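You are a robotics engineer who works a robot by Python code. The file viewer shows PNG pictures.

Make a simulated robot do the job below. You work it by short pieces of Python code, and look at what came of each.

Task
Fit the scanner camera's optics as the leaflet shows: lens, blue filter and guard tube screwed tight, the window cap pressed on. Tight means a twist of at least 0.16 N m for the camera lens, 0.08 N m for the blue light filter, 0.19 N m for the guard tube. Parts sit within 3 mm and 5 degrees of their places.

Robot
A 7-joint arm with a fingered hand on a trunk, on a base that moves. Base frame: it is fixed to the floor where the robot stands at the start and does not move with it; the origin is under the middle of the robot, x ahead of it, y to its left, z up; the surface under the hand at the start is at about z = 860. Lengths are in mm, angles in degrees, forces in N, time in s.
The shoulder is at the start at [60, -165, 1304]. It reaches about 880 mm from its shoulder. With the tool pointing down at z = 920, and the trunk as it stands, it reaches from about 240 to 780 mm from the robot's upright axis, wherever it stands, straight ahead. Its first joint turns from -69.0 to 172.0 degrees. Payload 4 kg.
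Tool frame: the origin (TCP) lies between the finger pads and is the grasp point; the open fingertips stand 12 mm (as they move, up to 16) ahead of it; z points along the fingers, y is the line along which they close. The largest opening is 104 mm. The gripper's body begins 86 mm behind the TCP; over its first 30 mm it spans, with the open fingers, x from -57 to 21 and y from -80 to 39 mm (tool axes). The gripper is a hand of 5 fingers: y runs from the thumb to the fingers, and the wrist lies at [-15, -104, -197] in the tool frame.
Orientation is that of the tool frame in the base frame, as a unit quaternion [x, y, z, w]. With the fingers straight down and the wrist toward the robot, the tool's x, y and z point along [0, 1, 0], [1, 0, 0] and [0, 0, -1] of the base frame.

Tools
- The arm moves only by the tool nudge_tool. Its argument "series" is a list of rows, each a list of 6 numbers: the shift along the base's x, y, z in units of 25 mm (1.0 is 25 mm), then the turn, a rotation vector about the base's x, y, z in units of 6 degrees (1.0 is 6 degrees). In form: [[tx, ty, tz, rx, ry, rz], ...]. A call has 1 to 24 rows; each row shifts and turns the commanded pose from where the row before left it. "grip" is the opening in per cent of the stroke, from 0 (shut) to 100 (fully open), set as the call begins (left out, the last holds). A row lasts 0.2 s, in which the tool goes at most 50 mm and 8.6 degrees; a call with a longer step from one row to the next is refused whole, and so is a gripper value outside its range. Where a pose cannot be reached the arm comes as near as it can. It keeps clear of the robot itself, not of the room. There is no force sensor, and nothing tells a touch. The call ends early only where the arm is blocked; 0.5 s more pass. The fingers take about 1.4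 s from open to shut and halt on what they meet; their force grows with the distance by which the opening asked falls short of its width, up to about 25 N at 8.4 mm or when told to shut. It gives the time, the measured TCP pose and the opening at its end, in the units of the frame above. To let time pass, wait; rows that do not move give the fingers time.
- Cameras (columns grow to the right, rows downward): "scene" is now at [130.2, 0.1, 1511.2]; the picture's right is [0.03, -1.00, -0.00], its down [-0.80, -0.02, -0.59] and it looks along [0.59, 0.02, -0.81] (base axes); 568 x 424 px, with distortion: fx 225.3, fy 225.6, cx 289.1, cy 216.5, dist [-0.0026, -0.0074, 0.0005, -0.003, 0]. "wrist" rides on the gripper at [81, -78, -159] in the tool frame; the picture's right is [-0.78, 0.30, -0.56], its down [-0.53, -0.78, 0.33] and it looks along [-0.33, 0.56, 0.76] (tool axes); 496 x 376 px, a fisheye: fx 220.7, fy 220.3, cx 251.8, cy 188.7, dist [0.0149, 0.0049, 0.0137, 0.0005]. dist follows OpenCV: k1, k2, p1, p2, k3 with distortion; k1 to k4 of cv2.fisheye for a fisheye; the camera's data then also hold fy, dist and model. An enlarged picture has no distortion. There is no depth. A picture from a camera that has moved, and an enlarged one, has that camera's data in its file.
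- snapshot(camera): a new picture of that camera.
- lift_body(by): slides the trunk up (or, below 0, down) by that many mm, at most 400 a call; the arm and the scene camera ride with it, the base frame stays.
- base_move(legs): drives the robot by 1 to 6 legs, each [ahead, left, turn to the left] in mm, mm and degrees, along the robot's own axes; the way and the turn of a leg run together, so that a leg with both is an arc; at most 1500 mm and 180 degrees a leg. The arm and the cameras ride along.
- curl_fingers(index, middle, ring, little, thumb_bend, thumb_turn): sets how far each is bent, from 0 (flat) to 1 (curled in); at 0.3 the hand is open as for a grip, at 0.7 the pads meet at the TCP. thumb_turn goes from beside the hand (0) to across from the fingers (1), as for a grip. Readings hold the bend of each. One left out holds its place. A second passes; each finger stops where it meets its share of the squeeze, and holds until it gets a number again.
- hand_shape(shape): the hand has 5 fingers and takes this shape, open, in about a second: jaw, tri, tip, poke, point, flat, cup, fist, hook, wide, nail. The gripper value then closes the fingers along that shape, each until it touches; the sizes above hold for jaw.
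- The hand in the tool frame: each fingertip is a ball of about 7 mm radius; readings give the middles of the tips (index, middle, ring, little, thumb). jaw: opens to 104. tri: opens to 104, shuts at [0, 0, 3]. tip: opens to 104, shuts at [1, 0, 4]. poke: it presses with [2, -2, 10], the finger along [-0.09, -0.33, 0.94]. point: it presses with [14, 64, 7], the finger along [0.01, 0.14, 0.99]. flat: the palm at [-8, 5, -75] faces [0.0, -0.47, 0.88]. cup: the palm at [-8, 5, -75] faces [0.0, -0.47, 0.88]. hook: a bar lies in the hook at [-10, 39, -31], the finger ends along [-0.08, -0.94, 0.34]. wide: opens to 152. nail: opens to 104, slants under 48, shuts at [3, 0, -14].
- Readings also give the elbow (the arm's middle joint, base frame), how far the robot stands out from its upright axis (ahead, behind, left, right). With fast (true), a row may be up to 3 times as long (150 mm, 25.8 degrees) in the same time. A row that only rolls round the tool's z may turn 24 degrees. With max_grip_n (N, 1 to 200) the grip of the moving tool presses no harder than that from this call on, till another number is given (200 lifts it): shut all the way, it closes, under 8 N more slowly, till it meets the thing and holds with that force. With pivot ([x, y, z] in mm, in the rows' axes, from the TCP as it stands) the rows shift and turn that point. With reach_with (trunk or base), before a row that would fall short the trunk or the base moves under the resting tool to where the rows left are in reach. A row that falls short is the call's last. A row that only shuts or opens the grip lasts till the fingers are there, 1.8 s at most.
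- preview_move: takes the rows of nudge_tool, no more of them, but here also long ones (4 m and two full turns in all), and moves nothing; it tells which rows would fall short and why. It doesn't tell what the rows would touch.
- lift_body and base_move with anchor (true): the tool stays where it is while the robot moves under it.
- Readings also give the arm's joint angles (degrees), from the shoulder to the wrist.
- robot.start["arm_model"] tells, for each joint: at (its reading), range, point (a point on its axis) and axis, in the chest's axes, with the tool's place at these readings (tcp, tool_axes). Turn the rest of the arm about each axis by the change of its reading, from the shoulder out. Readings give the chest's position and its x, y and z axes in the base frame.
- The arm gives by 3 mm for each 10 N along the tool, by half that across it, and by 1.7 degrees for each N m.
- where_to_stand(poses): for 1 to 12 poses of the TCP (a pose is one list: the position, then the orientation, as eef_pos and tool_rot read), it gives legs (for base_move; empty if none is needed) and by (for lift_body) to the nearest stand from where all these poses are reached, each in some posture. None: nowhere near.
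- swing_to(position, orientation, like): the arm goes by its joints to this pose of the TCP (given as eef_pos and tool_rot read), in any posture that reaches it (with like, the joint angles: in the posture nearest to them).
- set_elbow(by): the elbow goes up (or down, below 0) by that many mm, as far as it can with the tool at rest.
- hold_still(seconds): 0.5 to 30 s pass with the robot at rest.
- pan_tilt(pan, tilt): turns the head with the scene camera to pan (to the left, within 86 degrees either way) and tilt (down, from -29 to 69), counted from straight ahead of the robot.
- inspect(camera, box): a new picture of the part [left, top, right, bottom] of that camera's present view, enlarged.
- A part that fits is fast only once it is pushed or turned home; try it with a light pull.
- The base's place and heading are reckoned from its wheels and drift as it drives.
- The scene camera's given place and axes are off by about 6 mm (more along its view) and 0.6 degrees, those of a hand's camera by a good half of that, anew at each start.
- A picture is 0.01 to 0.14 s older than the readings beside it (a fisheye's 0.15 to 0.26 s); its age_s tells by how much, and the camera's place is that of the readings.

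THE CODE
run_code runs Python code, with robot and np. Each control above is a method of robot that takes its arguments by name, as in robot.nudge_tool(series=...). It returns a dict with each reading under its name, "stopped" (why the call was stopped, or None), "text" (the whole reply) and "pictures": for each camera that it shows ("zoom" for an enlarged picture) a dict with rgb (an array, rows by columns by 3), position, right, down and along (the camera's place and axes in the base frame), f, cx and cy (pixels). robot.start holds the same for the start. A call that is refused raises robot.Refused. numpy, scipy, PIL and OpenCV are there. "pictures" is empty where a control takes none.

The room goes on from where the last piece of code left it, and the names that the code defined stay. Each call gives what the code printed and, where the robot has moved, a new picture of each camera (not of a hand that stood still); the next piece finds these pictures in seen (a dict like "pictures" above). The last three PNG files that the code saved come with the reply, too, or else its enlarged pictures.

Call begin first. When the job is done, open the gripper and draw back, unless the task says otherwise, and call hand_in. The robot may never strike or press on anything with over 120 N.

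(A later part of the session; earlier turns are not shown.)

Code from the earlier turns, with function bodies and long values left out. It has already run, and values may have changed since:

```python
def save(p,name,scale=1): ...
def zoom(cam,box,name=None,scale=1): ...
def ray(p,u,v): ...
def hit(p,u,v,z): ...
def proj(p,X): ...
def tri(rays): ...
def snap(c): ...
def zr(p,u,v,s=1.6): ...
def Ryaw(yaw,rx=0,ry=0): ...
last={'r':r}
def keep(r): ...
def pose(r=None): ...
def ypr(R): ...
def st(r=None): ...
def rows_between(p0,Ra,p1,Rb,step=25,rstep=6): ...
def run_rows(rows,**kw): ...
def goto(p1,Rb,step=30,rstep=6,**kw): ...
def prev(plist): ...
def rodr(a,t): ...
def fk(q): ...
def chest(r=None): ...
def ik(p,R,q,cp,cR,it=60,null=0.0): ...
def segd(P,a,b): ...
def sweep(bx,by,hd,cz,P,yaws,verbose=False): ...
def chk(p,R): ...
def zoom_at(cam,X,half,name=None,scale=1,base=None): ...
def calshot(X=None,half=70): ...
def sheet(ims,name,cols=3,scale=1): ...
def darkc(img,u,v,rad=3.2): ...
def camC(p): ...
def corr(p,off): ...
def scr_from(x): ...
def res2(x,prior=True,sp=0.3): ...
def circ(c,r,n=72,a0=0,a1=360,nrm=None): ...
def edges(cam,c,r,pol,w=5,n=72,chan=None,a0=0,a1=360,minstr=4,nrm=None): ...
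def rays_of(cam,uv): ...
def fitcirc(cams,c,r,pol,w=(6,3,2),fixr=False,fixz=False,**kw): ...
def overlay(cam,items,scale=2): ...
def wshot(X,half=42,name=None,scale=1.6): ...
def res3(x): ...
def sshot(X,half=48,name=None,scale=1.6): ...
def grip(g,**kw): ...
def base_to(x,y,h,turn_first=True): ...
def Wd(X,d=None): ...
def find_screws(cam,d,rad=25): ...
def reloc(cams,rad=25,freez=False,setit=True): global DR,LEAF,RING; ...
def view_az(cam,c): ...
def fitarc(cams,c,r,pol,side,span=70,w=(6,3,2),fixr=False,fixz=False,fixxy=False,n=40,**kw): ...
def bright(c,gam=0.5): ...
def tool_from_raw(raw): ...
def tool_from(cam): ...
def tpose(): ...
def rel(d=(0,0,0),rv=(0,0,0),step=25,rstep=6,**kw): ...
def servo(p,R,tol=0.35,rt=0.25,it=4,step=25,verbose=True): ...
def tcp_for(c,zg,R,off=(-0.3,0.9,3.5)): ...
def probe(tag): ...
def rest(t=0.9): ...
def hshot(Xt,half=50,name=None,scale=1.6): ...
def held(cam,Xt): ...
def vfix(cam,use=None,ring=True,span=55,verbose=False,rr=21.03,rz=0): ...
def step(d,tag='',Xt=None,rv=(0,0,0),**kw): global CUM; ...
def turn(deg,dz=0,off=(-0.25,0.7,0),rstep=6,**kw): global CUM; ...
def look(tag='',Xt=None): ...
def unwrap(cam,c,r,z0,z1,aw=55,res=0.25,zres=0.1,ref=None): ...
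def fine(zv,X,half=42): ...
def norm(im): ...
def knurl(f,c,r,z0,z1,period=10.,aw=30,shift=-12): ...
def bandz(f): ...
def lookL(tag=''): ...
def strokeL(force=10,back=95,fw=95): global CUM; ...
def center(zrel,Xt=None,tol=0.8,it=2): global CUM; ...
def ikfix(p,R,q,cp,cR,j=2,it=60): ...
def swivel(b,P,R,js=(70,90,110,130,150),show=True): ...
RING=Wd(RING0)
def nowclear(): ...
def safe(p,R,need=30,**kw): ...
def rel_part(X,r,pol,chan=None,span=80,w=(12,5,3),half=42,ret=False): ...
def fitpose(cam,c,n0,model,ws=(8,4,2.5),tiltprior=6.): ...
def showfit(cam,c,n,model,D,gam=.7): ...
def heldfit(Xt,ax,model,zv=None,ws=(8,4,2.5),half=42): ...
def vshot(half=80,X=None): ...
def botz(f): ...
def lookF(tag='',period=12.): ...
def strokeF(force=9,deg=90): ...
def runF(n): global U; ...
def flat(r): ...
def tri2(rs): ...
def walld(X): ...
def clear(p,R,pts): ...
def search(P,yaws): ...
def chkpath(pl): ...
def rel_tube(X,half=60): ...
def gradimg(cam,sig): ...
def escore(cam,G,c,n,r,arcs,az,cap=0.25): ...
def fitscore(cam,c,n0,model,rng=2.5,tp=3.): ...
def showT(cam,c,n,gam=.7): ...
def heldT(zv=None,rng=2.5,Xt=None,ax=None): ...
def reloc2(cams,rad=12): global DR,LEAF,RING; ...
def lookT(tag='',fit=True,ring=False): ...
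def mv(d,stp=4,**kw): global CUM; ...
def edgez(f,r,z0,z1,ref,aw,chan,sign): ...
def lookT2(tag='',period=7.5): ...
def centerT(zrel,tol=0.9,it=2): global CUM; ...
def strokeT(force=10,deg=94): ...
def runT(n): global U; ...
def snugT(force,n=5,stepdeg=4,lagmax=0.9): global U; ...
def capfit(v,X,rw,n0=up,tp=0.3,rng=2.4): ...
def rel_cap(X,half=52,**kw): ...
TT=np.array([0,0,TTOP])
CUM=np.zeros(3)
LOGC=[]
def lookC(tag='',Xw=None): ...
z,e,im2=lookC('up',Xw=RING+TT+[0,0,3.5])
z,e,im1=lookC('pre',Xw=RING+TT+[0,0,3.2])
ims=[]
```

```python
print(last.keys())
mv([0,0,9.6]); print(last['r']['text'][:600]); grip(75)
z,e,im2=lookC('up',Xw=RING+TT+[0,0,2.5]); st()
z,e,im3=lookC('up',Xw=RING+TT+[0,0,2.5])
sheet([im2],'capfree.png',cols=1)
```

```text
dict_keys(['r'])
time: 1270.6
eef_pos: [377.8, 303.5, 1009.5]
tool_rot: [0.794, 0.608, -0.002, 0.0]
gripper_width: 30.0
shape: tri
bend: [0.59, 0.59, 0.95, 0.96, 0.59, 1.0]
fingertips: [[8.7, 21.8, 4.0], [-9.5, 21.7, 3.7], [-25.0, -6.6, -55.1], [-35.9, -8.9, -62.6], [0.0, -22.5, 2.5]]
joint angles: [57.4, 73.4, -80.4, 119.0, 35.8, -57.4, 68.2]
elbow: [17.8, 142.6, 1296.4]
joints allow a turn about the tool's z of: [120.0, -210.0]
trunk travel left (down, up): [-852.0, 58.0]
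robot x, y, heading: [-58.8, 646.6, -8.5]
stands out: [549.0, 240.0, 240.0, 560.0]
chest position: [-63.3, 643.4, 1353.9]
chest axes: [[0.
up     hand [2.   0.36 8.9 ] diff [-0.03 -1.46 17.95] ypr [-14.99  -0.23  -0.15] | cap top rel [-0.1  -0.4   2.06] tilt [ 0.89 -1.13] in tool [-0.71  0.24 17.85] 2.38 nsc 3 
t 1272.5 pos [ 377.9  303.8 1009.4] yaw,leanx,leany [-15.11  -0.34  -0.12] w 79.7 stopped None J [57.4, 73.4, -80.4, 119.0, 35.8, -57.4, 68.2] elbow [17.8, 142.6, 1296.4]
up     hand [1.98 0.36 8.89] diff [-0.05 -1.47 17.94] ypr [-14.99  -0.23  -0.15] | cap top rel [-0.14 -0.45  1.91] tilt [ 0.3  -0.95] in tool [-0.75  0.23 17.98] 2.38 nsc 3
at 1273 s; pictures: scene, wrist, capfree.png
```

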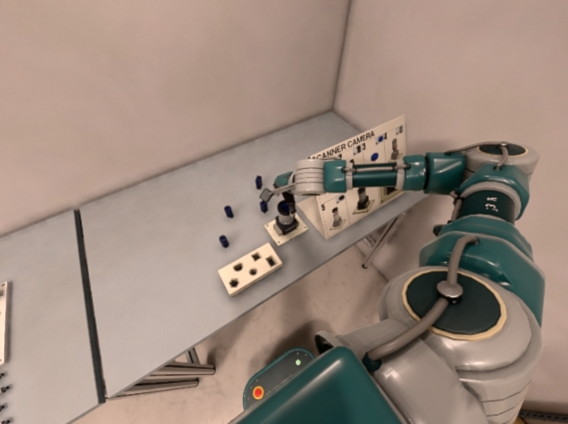

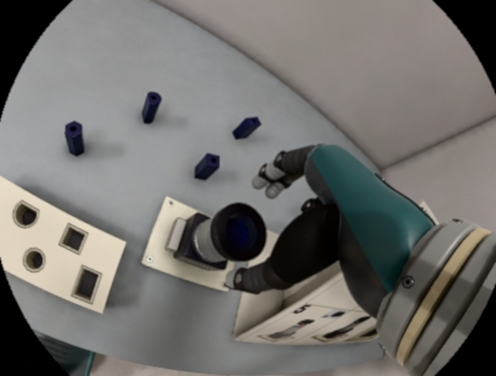

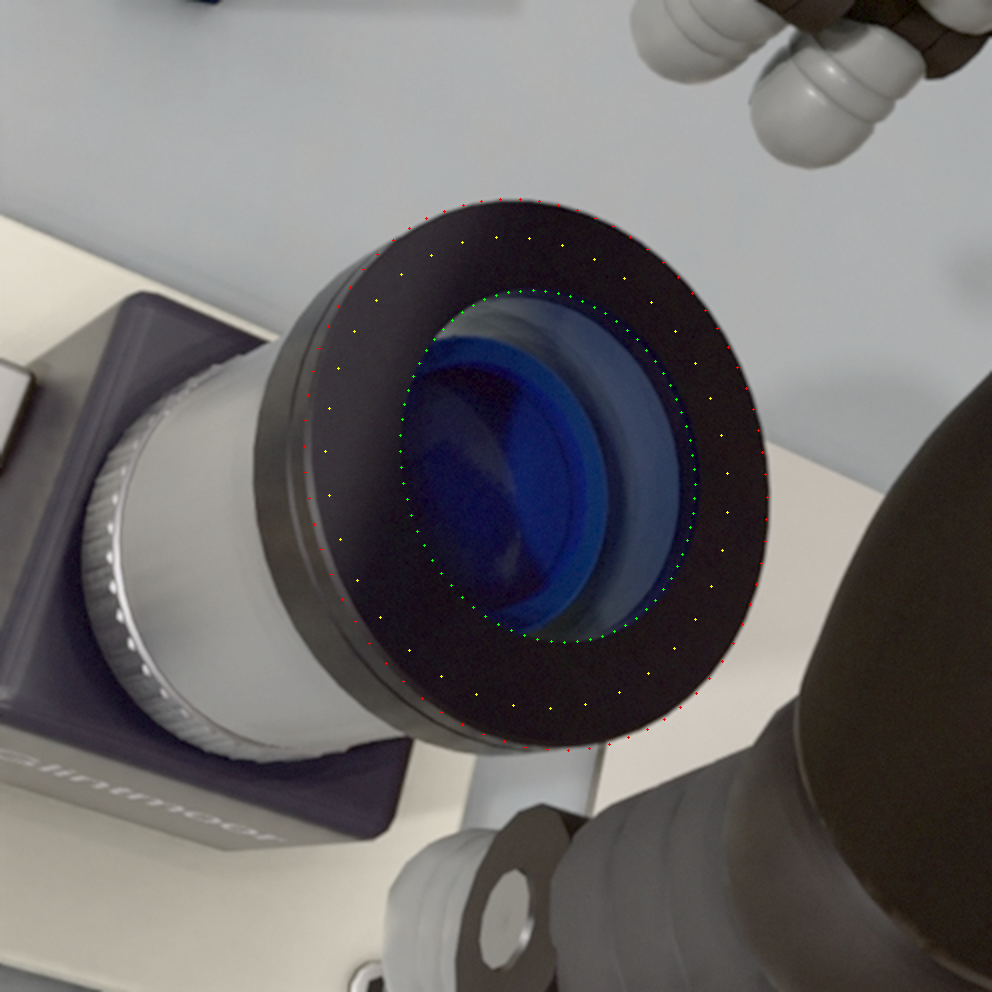

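```python
V0=LOGC[-1]
grip(28); 
mv([0,0,-5]); z,e,im=lookC('t',Xw=RING+TT+[0,0,2.8]); d0=(e-CUM)[2]
ims=[im]
for k,d in enumerate([4,3,2.5,2]):
    mv([0,0,-d],stp=2); stp_=last['r']['stopped']
    z,e,im=lookC('p%d'%k,Xw=RING+TT+[0,0,2.8]); ims.append(im); print('     ',stp_,last['r']['fingertips'],last['r']['gripper_width'],last['r']['eef_pos'],'N~',round(((e-CUM)[2]-17.3)*10/3))
    if stp_ or np.hypot(e[0]-2.1,e[1])>2.5 or last['r']['gripper_width']>38: break
sheet(ims,'cappress.png',cols=3,scale=.66)
```

```text
t      hand [2.05 0.41 3.25] diff [ 0.02 -1.41 17.3 ] ypr [-14.99  -0.2   -0.09] | cap top rel [-0.14 -0.41  2.17] tilt [ 0.38 -0.95] in tool [-0.81  0.15 12.08] 2.07 nsc 3 
p0     hand [2.88 0.08 3.47] diff [ 0.85 -1.75 21.53] ypr [-14.99  -0.05   0.07] | cap top rel [-0.01 -0.7   1.94] tilt [ 0.74 -0.78] in tool [-0.94 -0.54 12.54] 2.07 nsc 3 
      None [[7.7, 21.1, 4.2], [-8.0, 21.9, 3.7], [-25.0, -6.6, -55.1], [-36.2, -8.4, -62.3], [0.3, -22.9, 3.0]] 27.5 [378.3, 304.5, 1003.0] N~ 14
p1     hand [2.58 0.07 3.05] diff [ 0.55 -1.76 24.11] ypr [-14.97  -0.09   0.16] | cap top rel [-0.05 -0.7   1.97] tilt [ 0.32 -0.97] in tool [-0.87 -0.28 12.09] 2.09 nsc 3 
      None [[8.8, 21.9, 4.0], [-8.0, 21.9, 3.7], [-25.0, -6.6, -55.1], [-36.2, -8.4, -62.3], [0.3, -22.9, 3.0]] 29.4 [378.4, 304.7, 1002.7] N~ 23
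p2     hand [ 1.76 -0.09  3.12] diff [-0.27 -1.91 26.68] ypr [-15.02   0.06   0.26] | cap top rel [ 0.21 -0.81  1.67] tilt [ 0.93 -0.46] in tool [-0.55  0.74 12.45] 2.08 nsc 3 
      None [[9.0, 21.7, 3.8], [-8.0, 21.9, 3.7], [-25.0, -6.6, -55.1], [-36.2, -8.4, -62.3], [1.0, -22.9, 3.2]] 30.1 [377.3, 303.4, 1003.8] N~ 31
p3     hand [2.47 0.55 3.19] diff [ 0.44 -1.27 28.74] ypr [-14.95   0.18   0.23] | cap top rel [-0.28 -0.16  2.42] tilt [ 0.47 -1.32] in tool [-0.85 -0.42 11.76] 2.1 nsc 3 
      None [[9.0, 21.7, 3.8], [-8.0, 21.9, 3.7], [-25.0, -6.6, -55.1], [-36.2, -8.4, -62.3], [0.5, -21.9, 3.5]] 29.3 [377.9, 305.0, 1004.2] N~ 38
at 1284 s; pictures: scene, wrist, cappress.png
```

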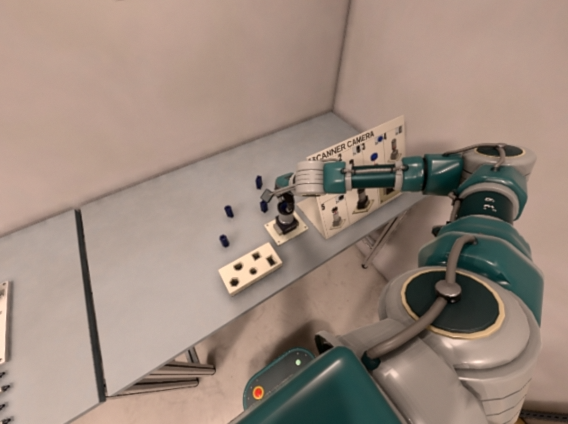

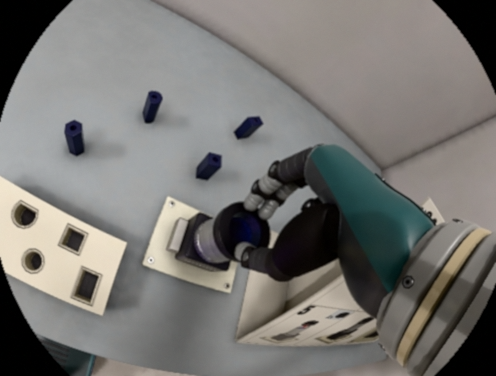

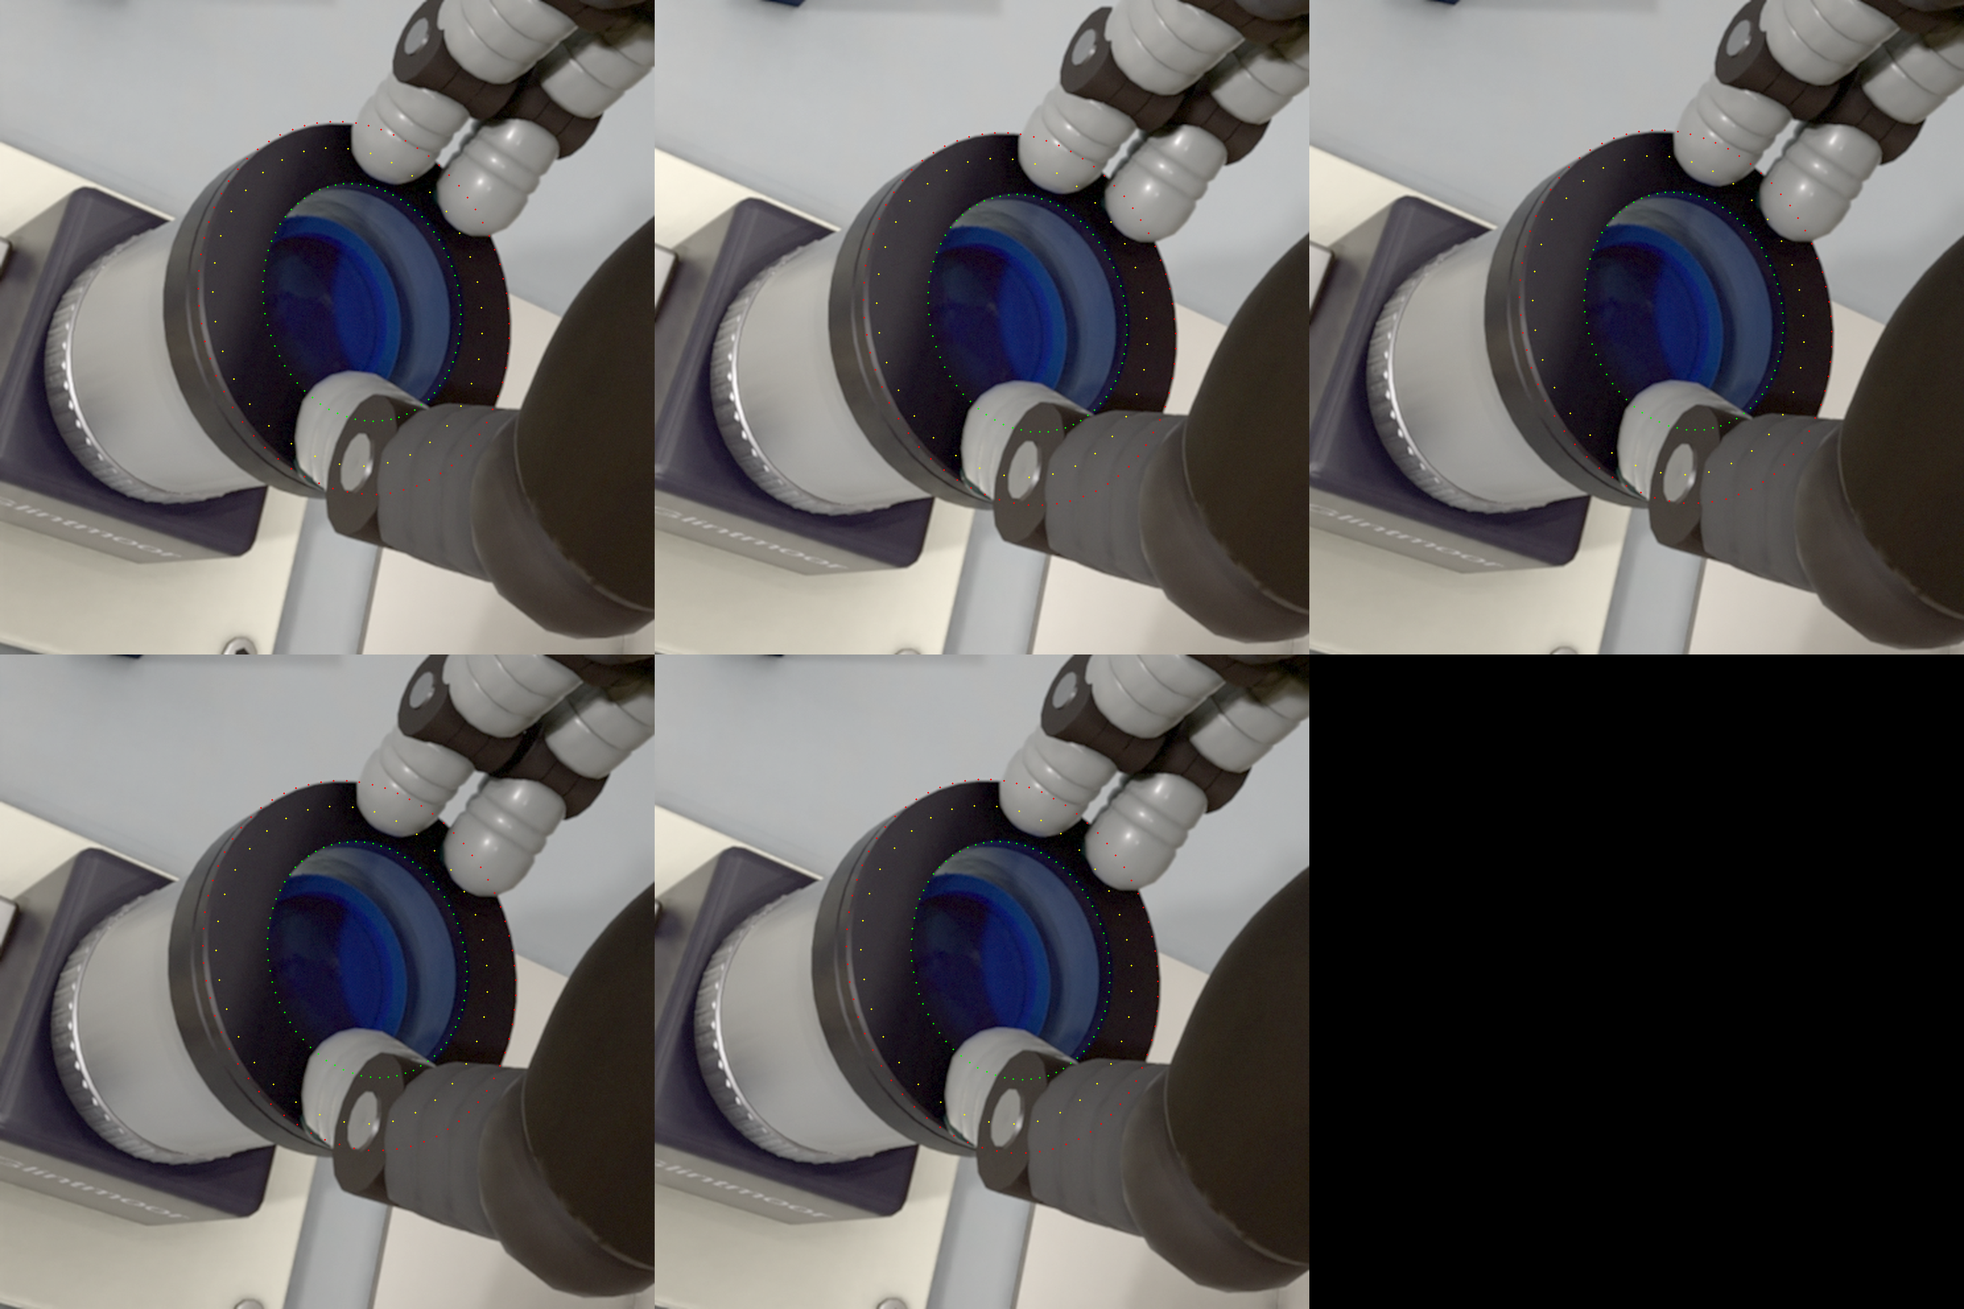

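```python
mv([0,0,17],stp=4); grip(75); z,e,im0=lookC('up',Xw=RING+TT+[0,0,2.8])
mv([-e[0],-e[1],-8.9-e[2]],stp=6); z,e,im1=lookC('at',Xw=RING+TT+[0,0,2.8]); st()
```

```text
up     hand [ 1.63 -0.97  7.46] diff [-0.4  -2.8  16.01] ypr [-15.02  -0.2   -0.17] | cap top rel [-0.39 -0.28  2.19] tilt [ 0.52 -1.17] in tool [ 0.72 -0.06 16.27] 2.45 nsc 3 
at     hand [ 0.91 -0.54 -7.93] diff [ 0.51 -3.34 16.98] ypr [-15.06  -0.17  -0.07] | cap top rel [-0.24 -0.64  1.8 ] tilt [ 0.66 -1.02] in tool [0.14 0.94 1.27] 2.58 nsc 2 
t 1289.1 pos [377.2 303.6 994.7] yaw,leanx,leany [-15.11  -0.18  -0.14] w 78.8 stopped None J [55.0, 72.7, -80.3, 117.7, 33.4, -55.9, 69.3] elbow [17.8, 146.3, 1287.0]
at 1289 s; pictures: scene, wrist, 2610_zoom.png, 2614_zoom.png, 2616_zoom.png
```

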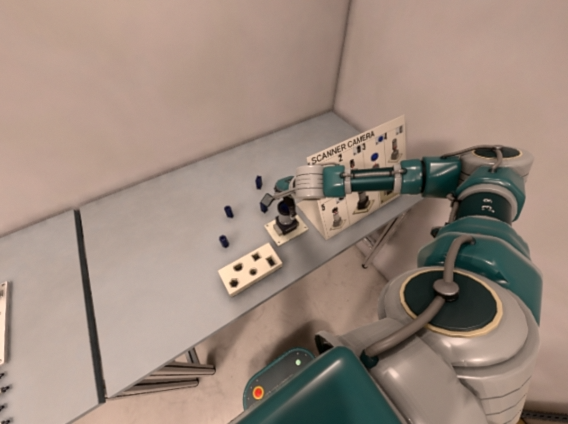

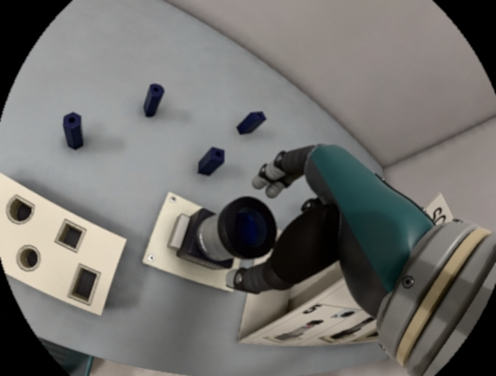

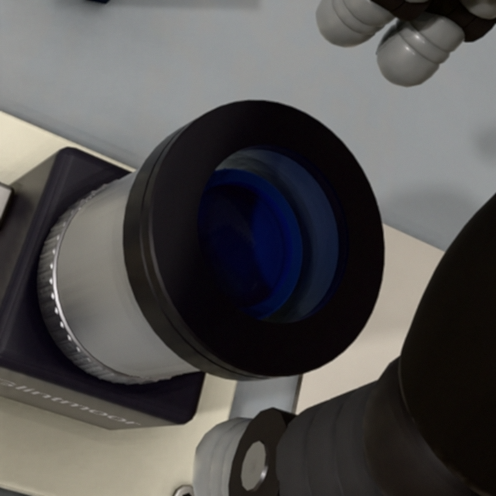

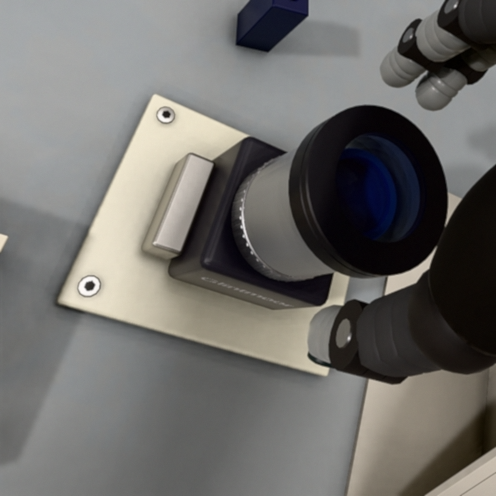

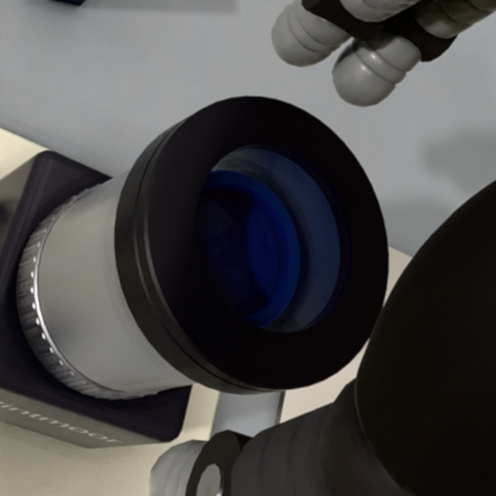

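```python
mv([-.6,.4,-1.2]); grip(0,max_grip_n=4); rest(1.0); st()
z,e,im0=lookC('grip',Xw=RING+TT+[0,0,2.8]); st()
mv([0,0,1.5]); z,e,im1=lookC('pull1',Xw=RING+TT+[0,0,3.3]); st()
mv([0,0,1.5]); z,e,im2=lookC('pull2',Xw=RING+TT+[0,0,3.8]); st()
sheet([im0,im1,im2],'cappull.png',cols=3,scale=.66)
```

```text
t 1292.8 pos [375.4 301.8 991.5] yaw,leanx,leany [-14.95  -0.18  -0.14] w 51.0 stopped None J [54.7, 72.8, -80.4, 117.7, 33.0, -55.5, 69.5] elbow [18.8, 145.3, 1286.7]
grip   hand [-0.21 -1.3  -9.67] diff [-0.01 -4.5  16.45] ypr [-14.97  -0.21  -0.12] | cap top rel [-0.23 -0.22  2.44] tilt [ 0.68 -1.14] in tool [ 1.55  1.72 -1.11] 2.6 nsc 3 
t 1293.7 pos [375.4 301.8 991.5] yaw,leanx,leany [-14.95  -0.27  -0.21] w 51.0 stopped None J [54.7, 72.8, -80.4, 117.7, 33.0, -55.5, 69.5] elbow [18.8, 145.3, 1286.7]
pull1  hand [-0.97 -0.61 -8.73] diff [-0.77 -3.81 15.88] ypr [-15.06  -0.19  -0.34] | cap top rel [-0.42 -0.03  2.32] tilt [ 0.47 -0.85] in tool [ 1.18  2.41 -0.06] 2.56 nsc 3 
t 1295.0 pos [375.2 302.2 992.2] yaw,leanx,leany [-15.11  -0.27  -0.21] w 50.9 stopped None J [54.7, 72.9, -80.3, 118.1, 33.1, -56.0, 69.6] elbow [18.8, 145.3, 1286.7]
pull2  hand [-0.87 -0.83 -8.14] diff [-0.67 -4.03 14.98] ypr [-15.03  -0.33  -0.15] | cap top rel [-0.35 -0.24  2.6 ] tilt [ 0.77 -1.09] in tool [1.21 2.35 0.26] 2.56 nsc 3 
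t 1296.3 pos [374.5 303.  991.9] yaw,leanx,leany [-15.11  -0.34  -0.12] w 50.9 stopped None J [54.8, 72.9, -80.3, 118.1, 33.2, -56.1, 69.5] elbow [18.8, 145.3, 1286.7]
at 1296 s; pictures: scene, wrist, cappull.png
```

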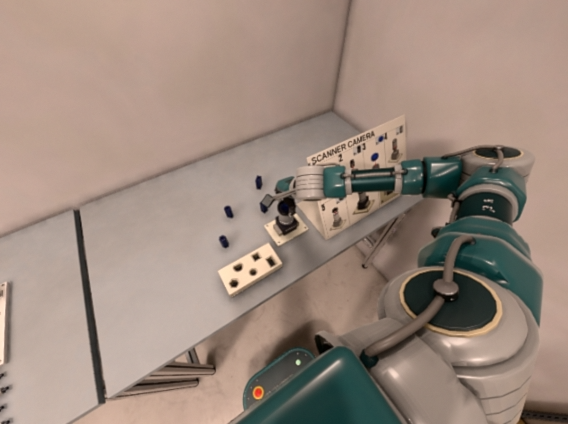

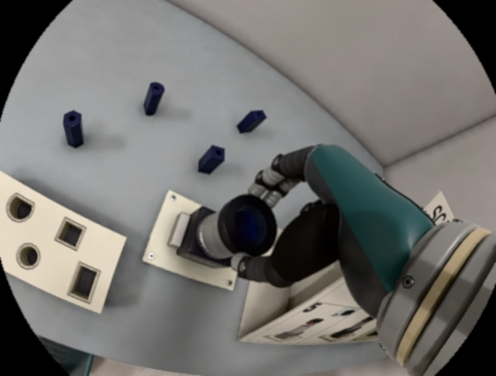

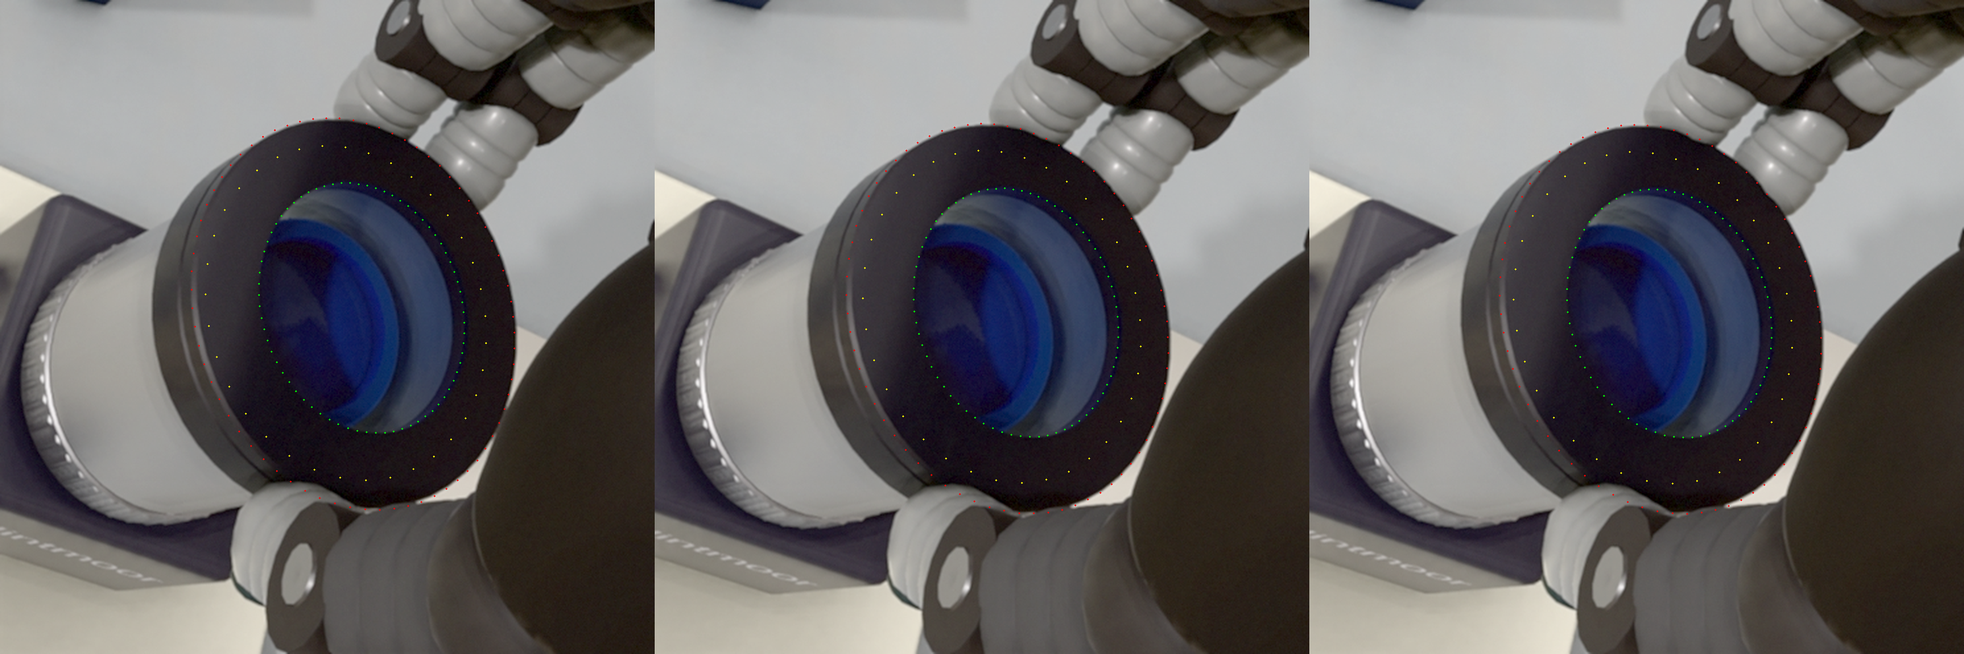

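```python
mv([0,0,-1.4]); grip(75,max_grip_n=25); mv([0,0,18],stp=6); grip(28)
z,e,im=lookC('over',Xw=RING+TT+[0,0,2.8])
mv([2.1-e[0],-e[1],3.4-e[2]],stp=3); z,e,im=lookC('touch',Xw=RING+TT+[0,0,2.8])
assert np.hypot(e[0]-2.1,e[1])<2
mv([0,0,-8],stp=2); z,e,im=lookC('press',Xw=RING+TT+[0,0,2.8])
mv([0,0,16],stp=4); grip(80); mv([0,0,12],stp=6)
z,e,im=lookC('free',Xw=RING+TT+[0,0,2.8]); st()
sheet([im],'capfinal.png',cols=1)
```

```text
over   hand [-0.64  1.02 11.1 ] diff [-0.43 -2.18 17.61] ypr [-15.    -0.13  -0.17] | cap top rel [-0.27 -0.52  1.71] tilt [-0.03 -1.03] in tool [-0.8   2.82 20.39] 2.1 nsc 3 
touch  hand [ 3.31 -0.04  3.3 ] diff [ 0.78 -2.22 17.51] ypr [-15.02  -0.33  -0.  ] | cap top rel [ 0.03 -0.54  1.88] tilt [ 0.31 -1.08] in tool [-0.78 -0.98 12.44] 2.17 nsc 3 
press  hand [4.18 0.28 3.37] diff [ 1.64 -1.9  25.58] ypr [-14.99   0.03   0.17] | cap top rel [ 0.01 -0.49  2.19] tilt [ 0.54 -1.26] in tool [-1.28 -1.77 12.17] 2.09 nsc 3 
free   hand [ 3.03 -0.71 22.45] diff [ 0.5  -2.89 16.66] ypr [-14.99  -0.18  -0.15] | cap top rel [-0.33 -0.28  2.18] tilt [ 0.52 -1.36] in tool [ 0.17 -1.26 31.28] 2.34 nsc 3 
t 1311.1 pos [ 378.7  302.6 1022.8] yaw,leanx,leany [-15.11  -0.18  -0.14] w 84.3 stopped None J [58.0, 73.9, -79.3, 119.5, 37.5, -58.3, 67.0] elbow [20.5, 142.4, 1300.9]
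at 1311 s; pictures: scene, wrist, capfinal.png
```

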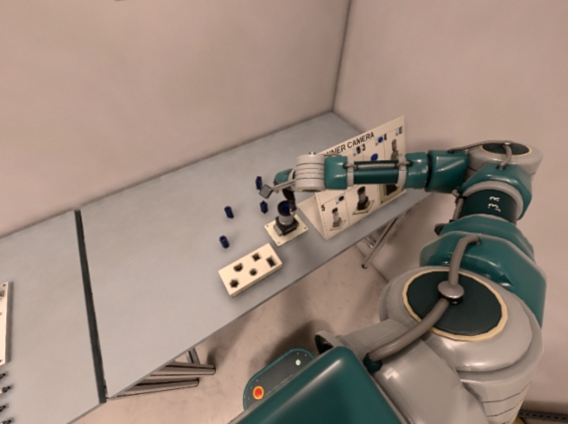

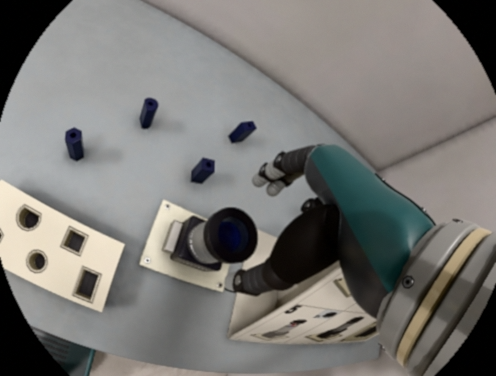

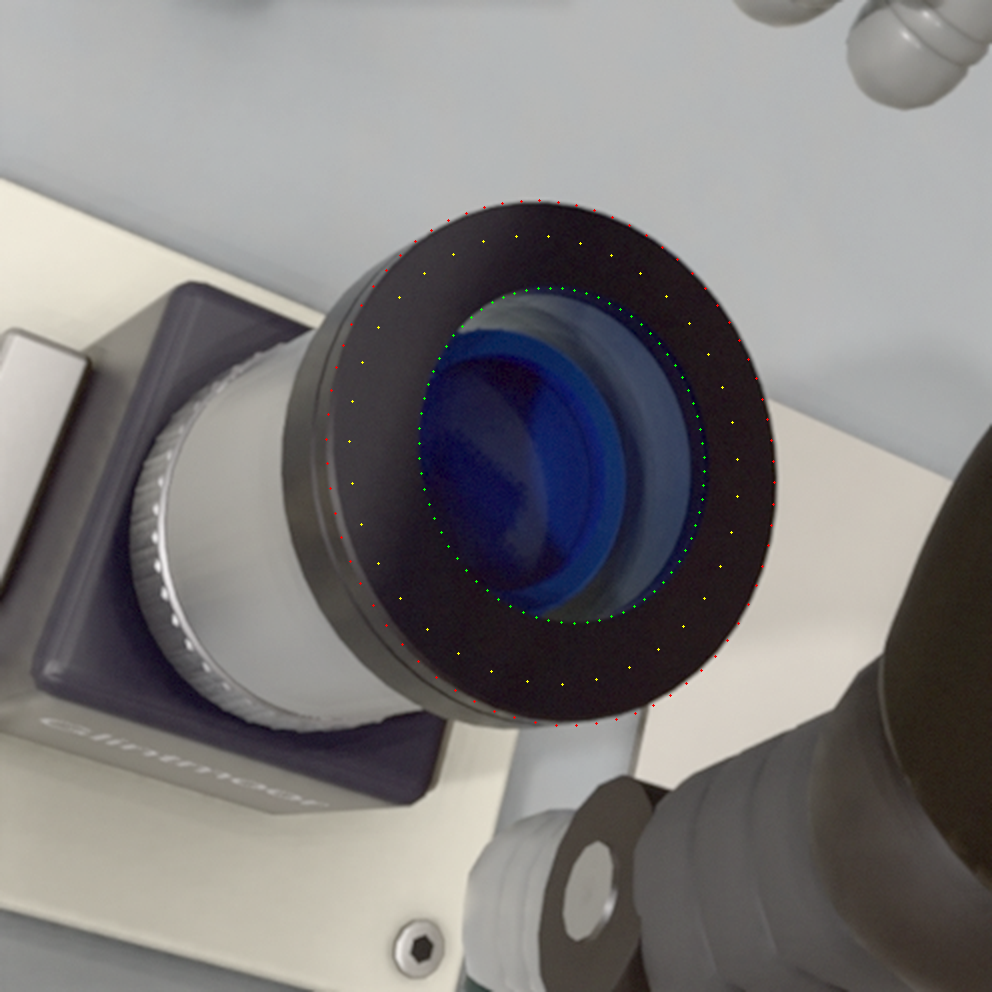

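```python
grip(100)
safe(np.array([385,325,1075.]),Ryaw(-22),need=20)
safe(np.array([400,350,1130.]),Ryaw(-30),need=20)
safe(np.array([495,380,1220.]),Ryaw(-40),need=20)
rest()
a=sshot(RING+[0,0,5],85,name='fin_cam.png')
b=robot.inspect(camera='scene',box=[295,105,425,245]); save(b['pictures']['zoom'],'fin_leaflet.png',2)
c=robot.inspect(camera='scene',box=[190,130,370,310]); save(c['pictures']['zoom'],'fin_table.png',2)
```

```text
t 1317.2 pos [ 382.4  324.3 1074.8] yaw,leanx,leany [-21.6   -0.03  -0.16] w 96.8 stopped None J [62.4, 71.3, -75.0, 124.5, 41.1, -72.1, 72.5] elbow [37.8, 147.5, 1301.9]
   clear ('fing', 54)
t 1318.4 pos [ 401.4  349.1 1129.9] yaw,leanx,leany [-30.    -0.11   0.2 ] w 96.8 stopped None J [69.8, 63.6, -72.2, 124.4, 46.0, -88.0, 79.7] elbow [83.5, 160.5, 1305.2]
   clear ('fing', 76)
t 1320.0 pos [ 496.1  382.3 1222.8] yaw,leanx,leany [-39.79  -0.1   -0.05] w 96.8 stopped None J [83.9, 43.5, -70.2, 103.4, 50.8, -103.1, 80.1] elbow [190.4, 218.2, 1333.5]
   clear ('fing', 173)
at 1322 s; pictures: scene, wrist, fin_cam.png, fin_leaflet.png, fin_table.png
```

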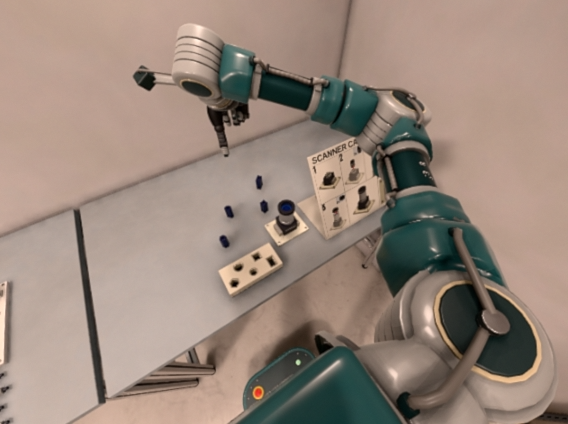

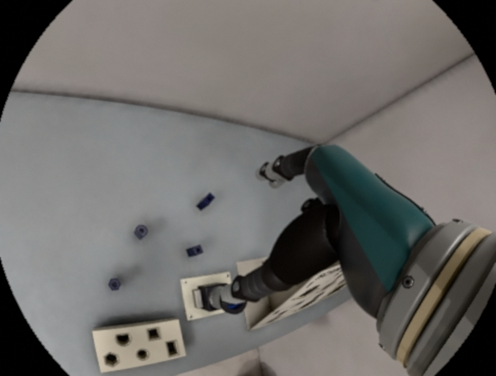

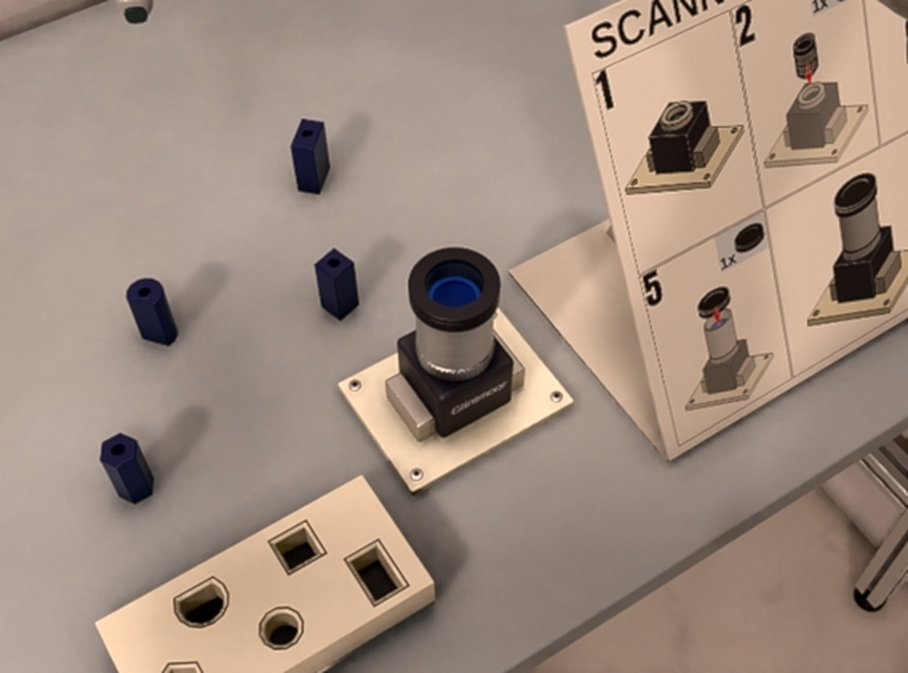

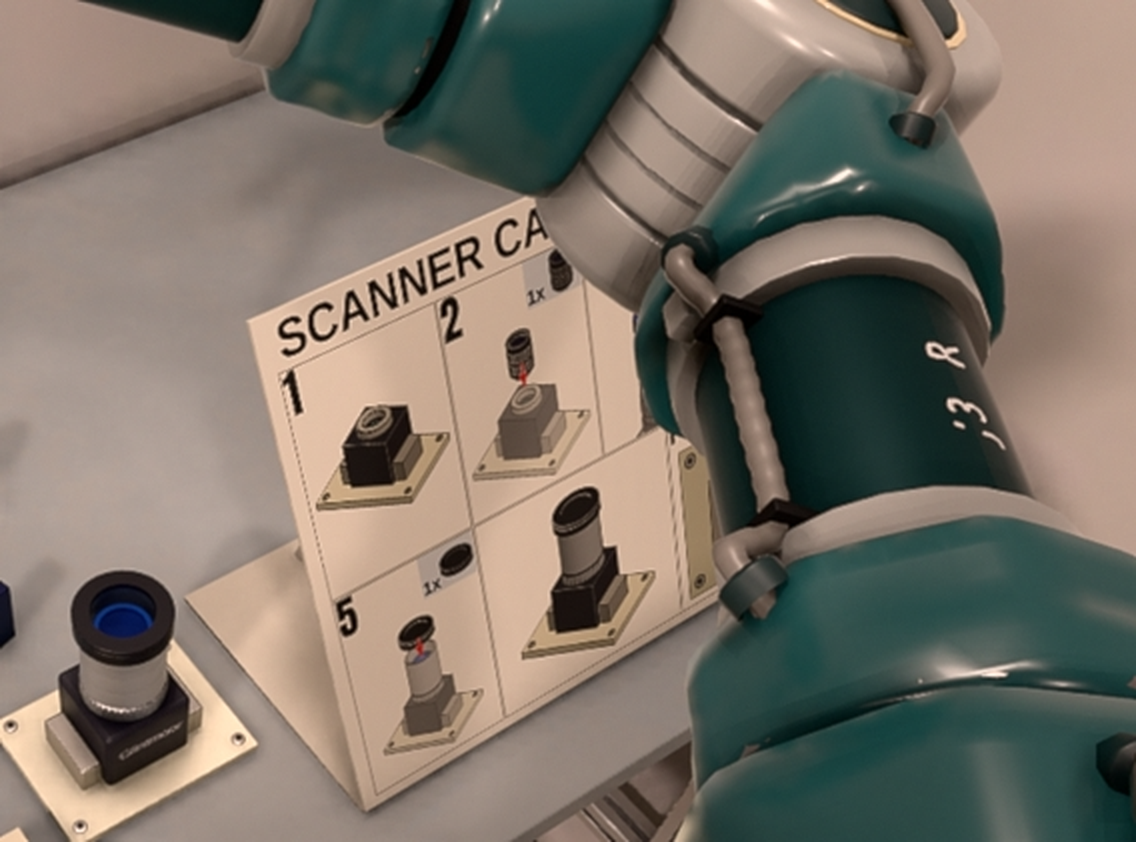

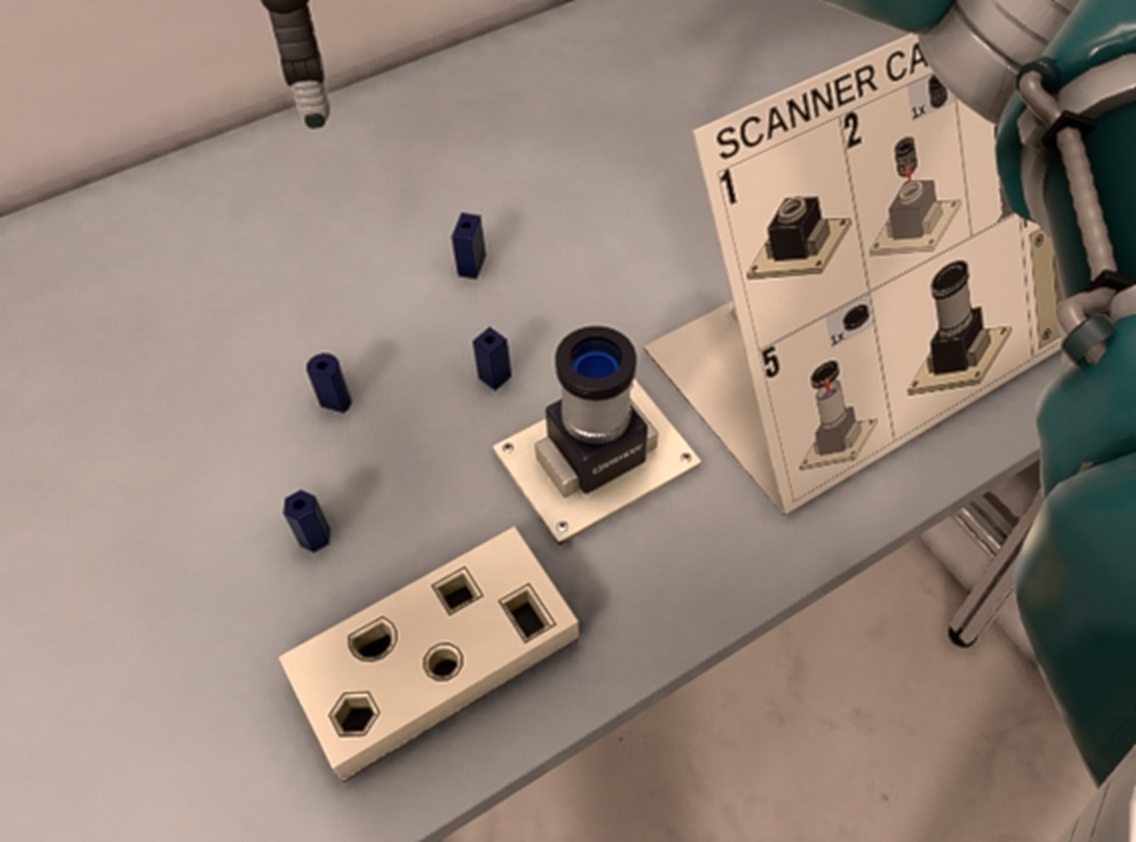

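Request:
hand_in()

```text
Handed in.
```

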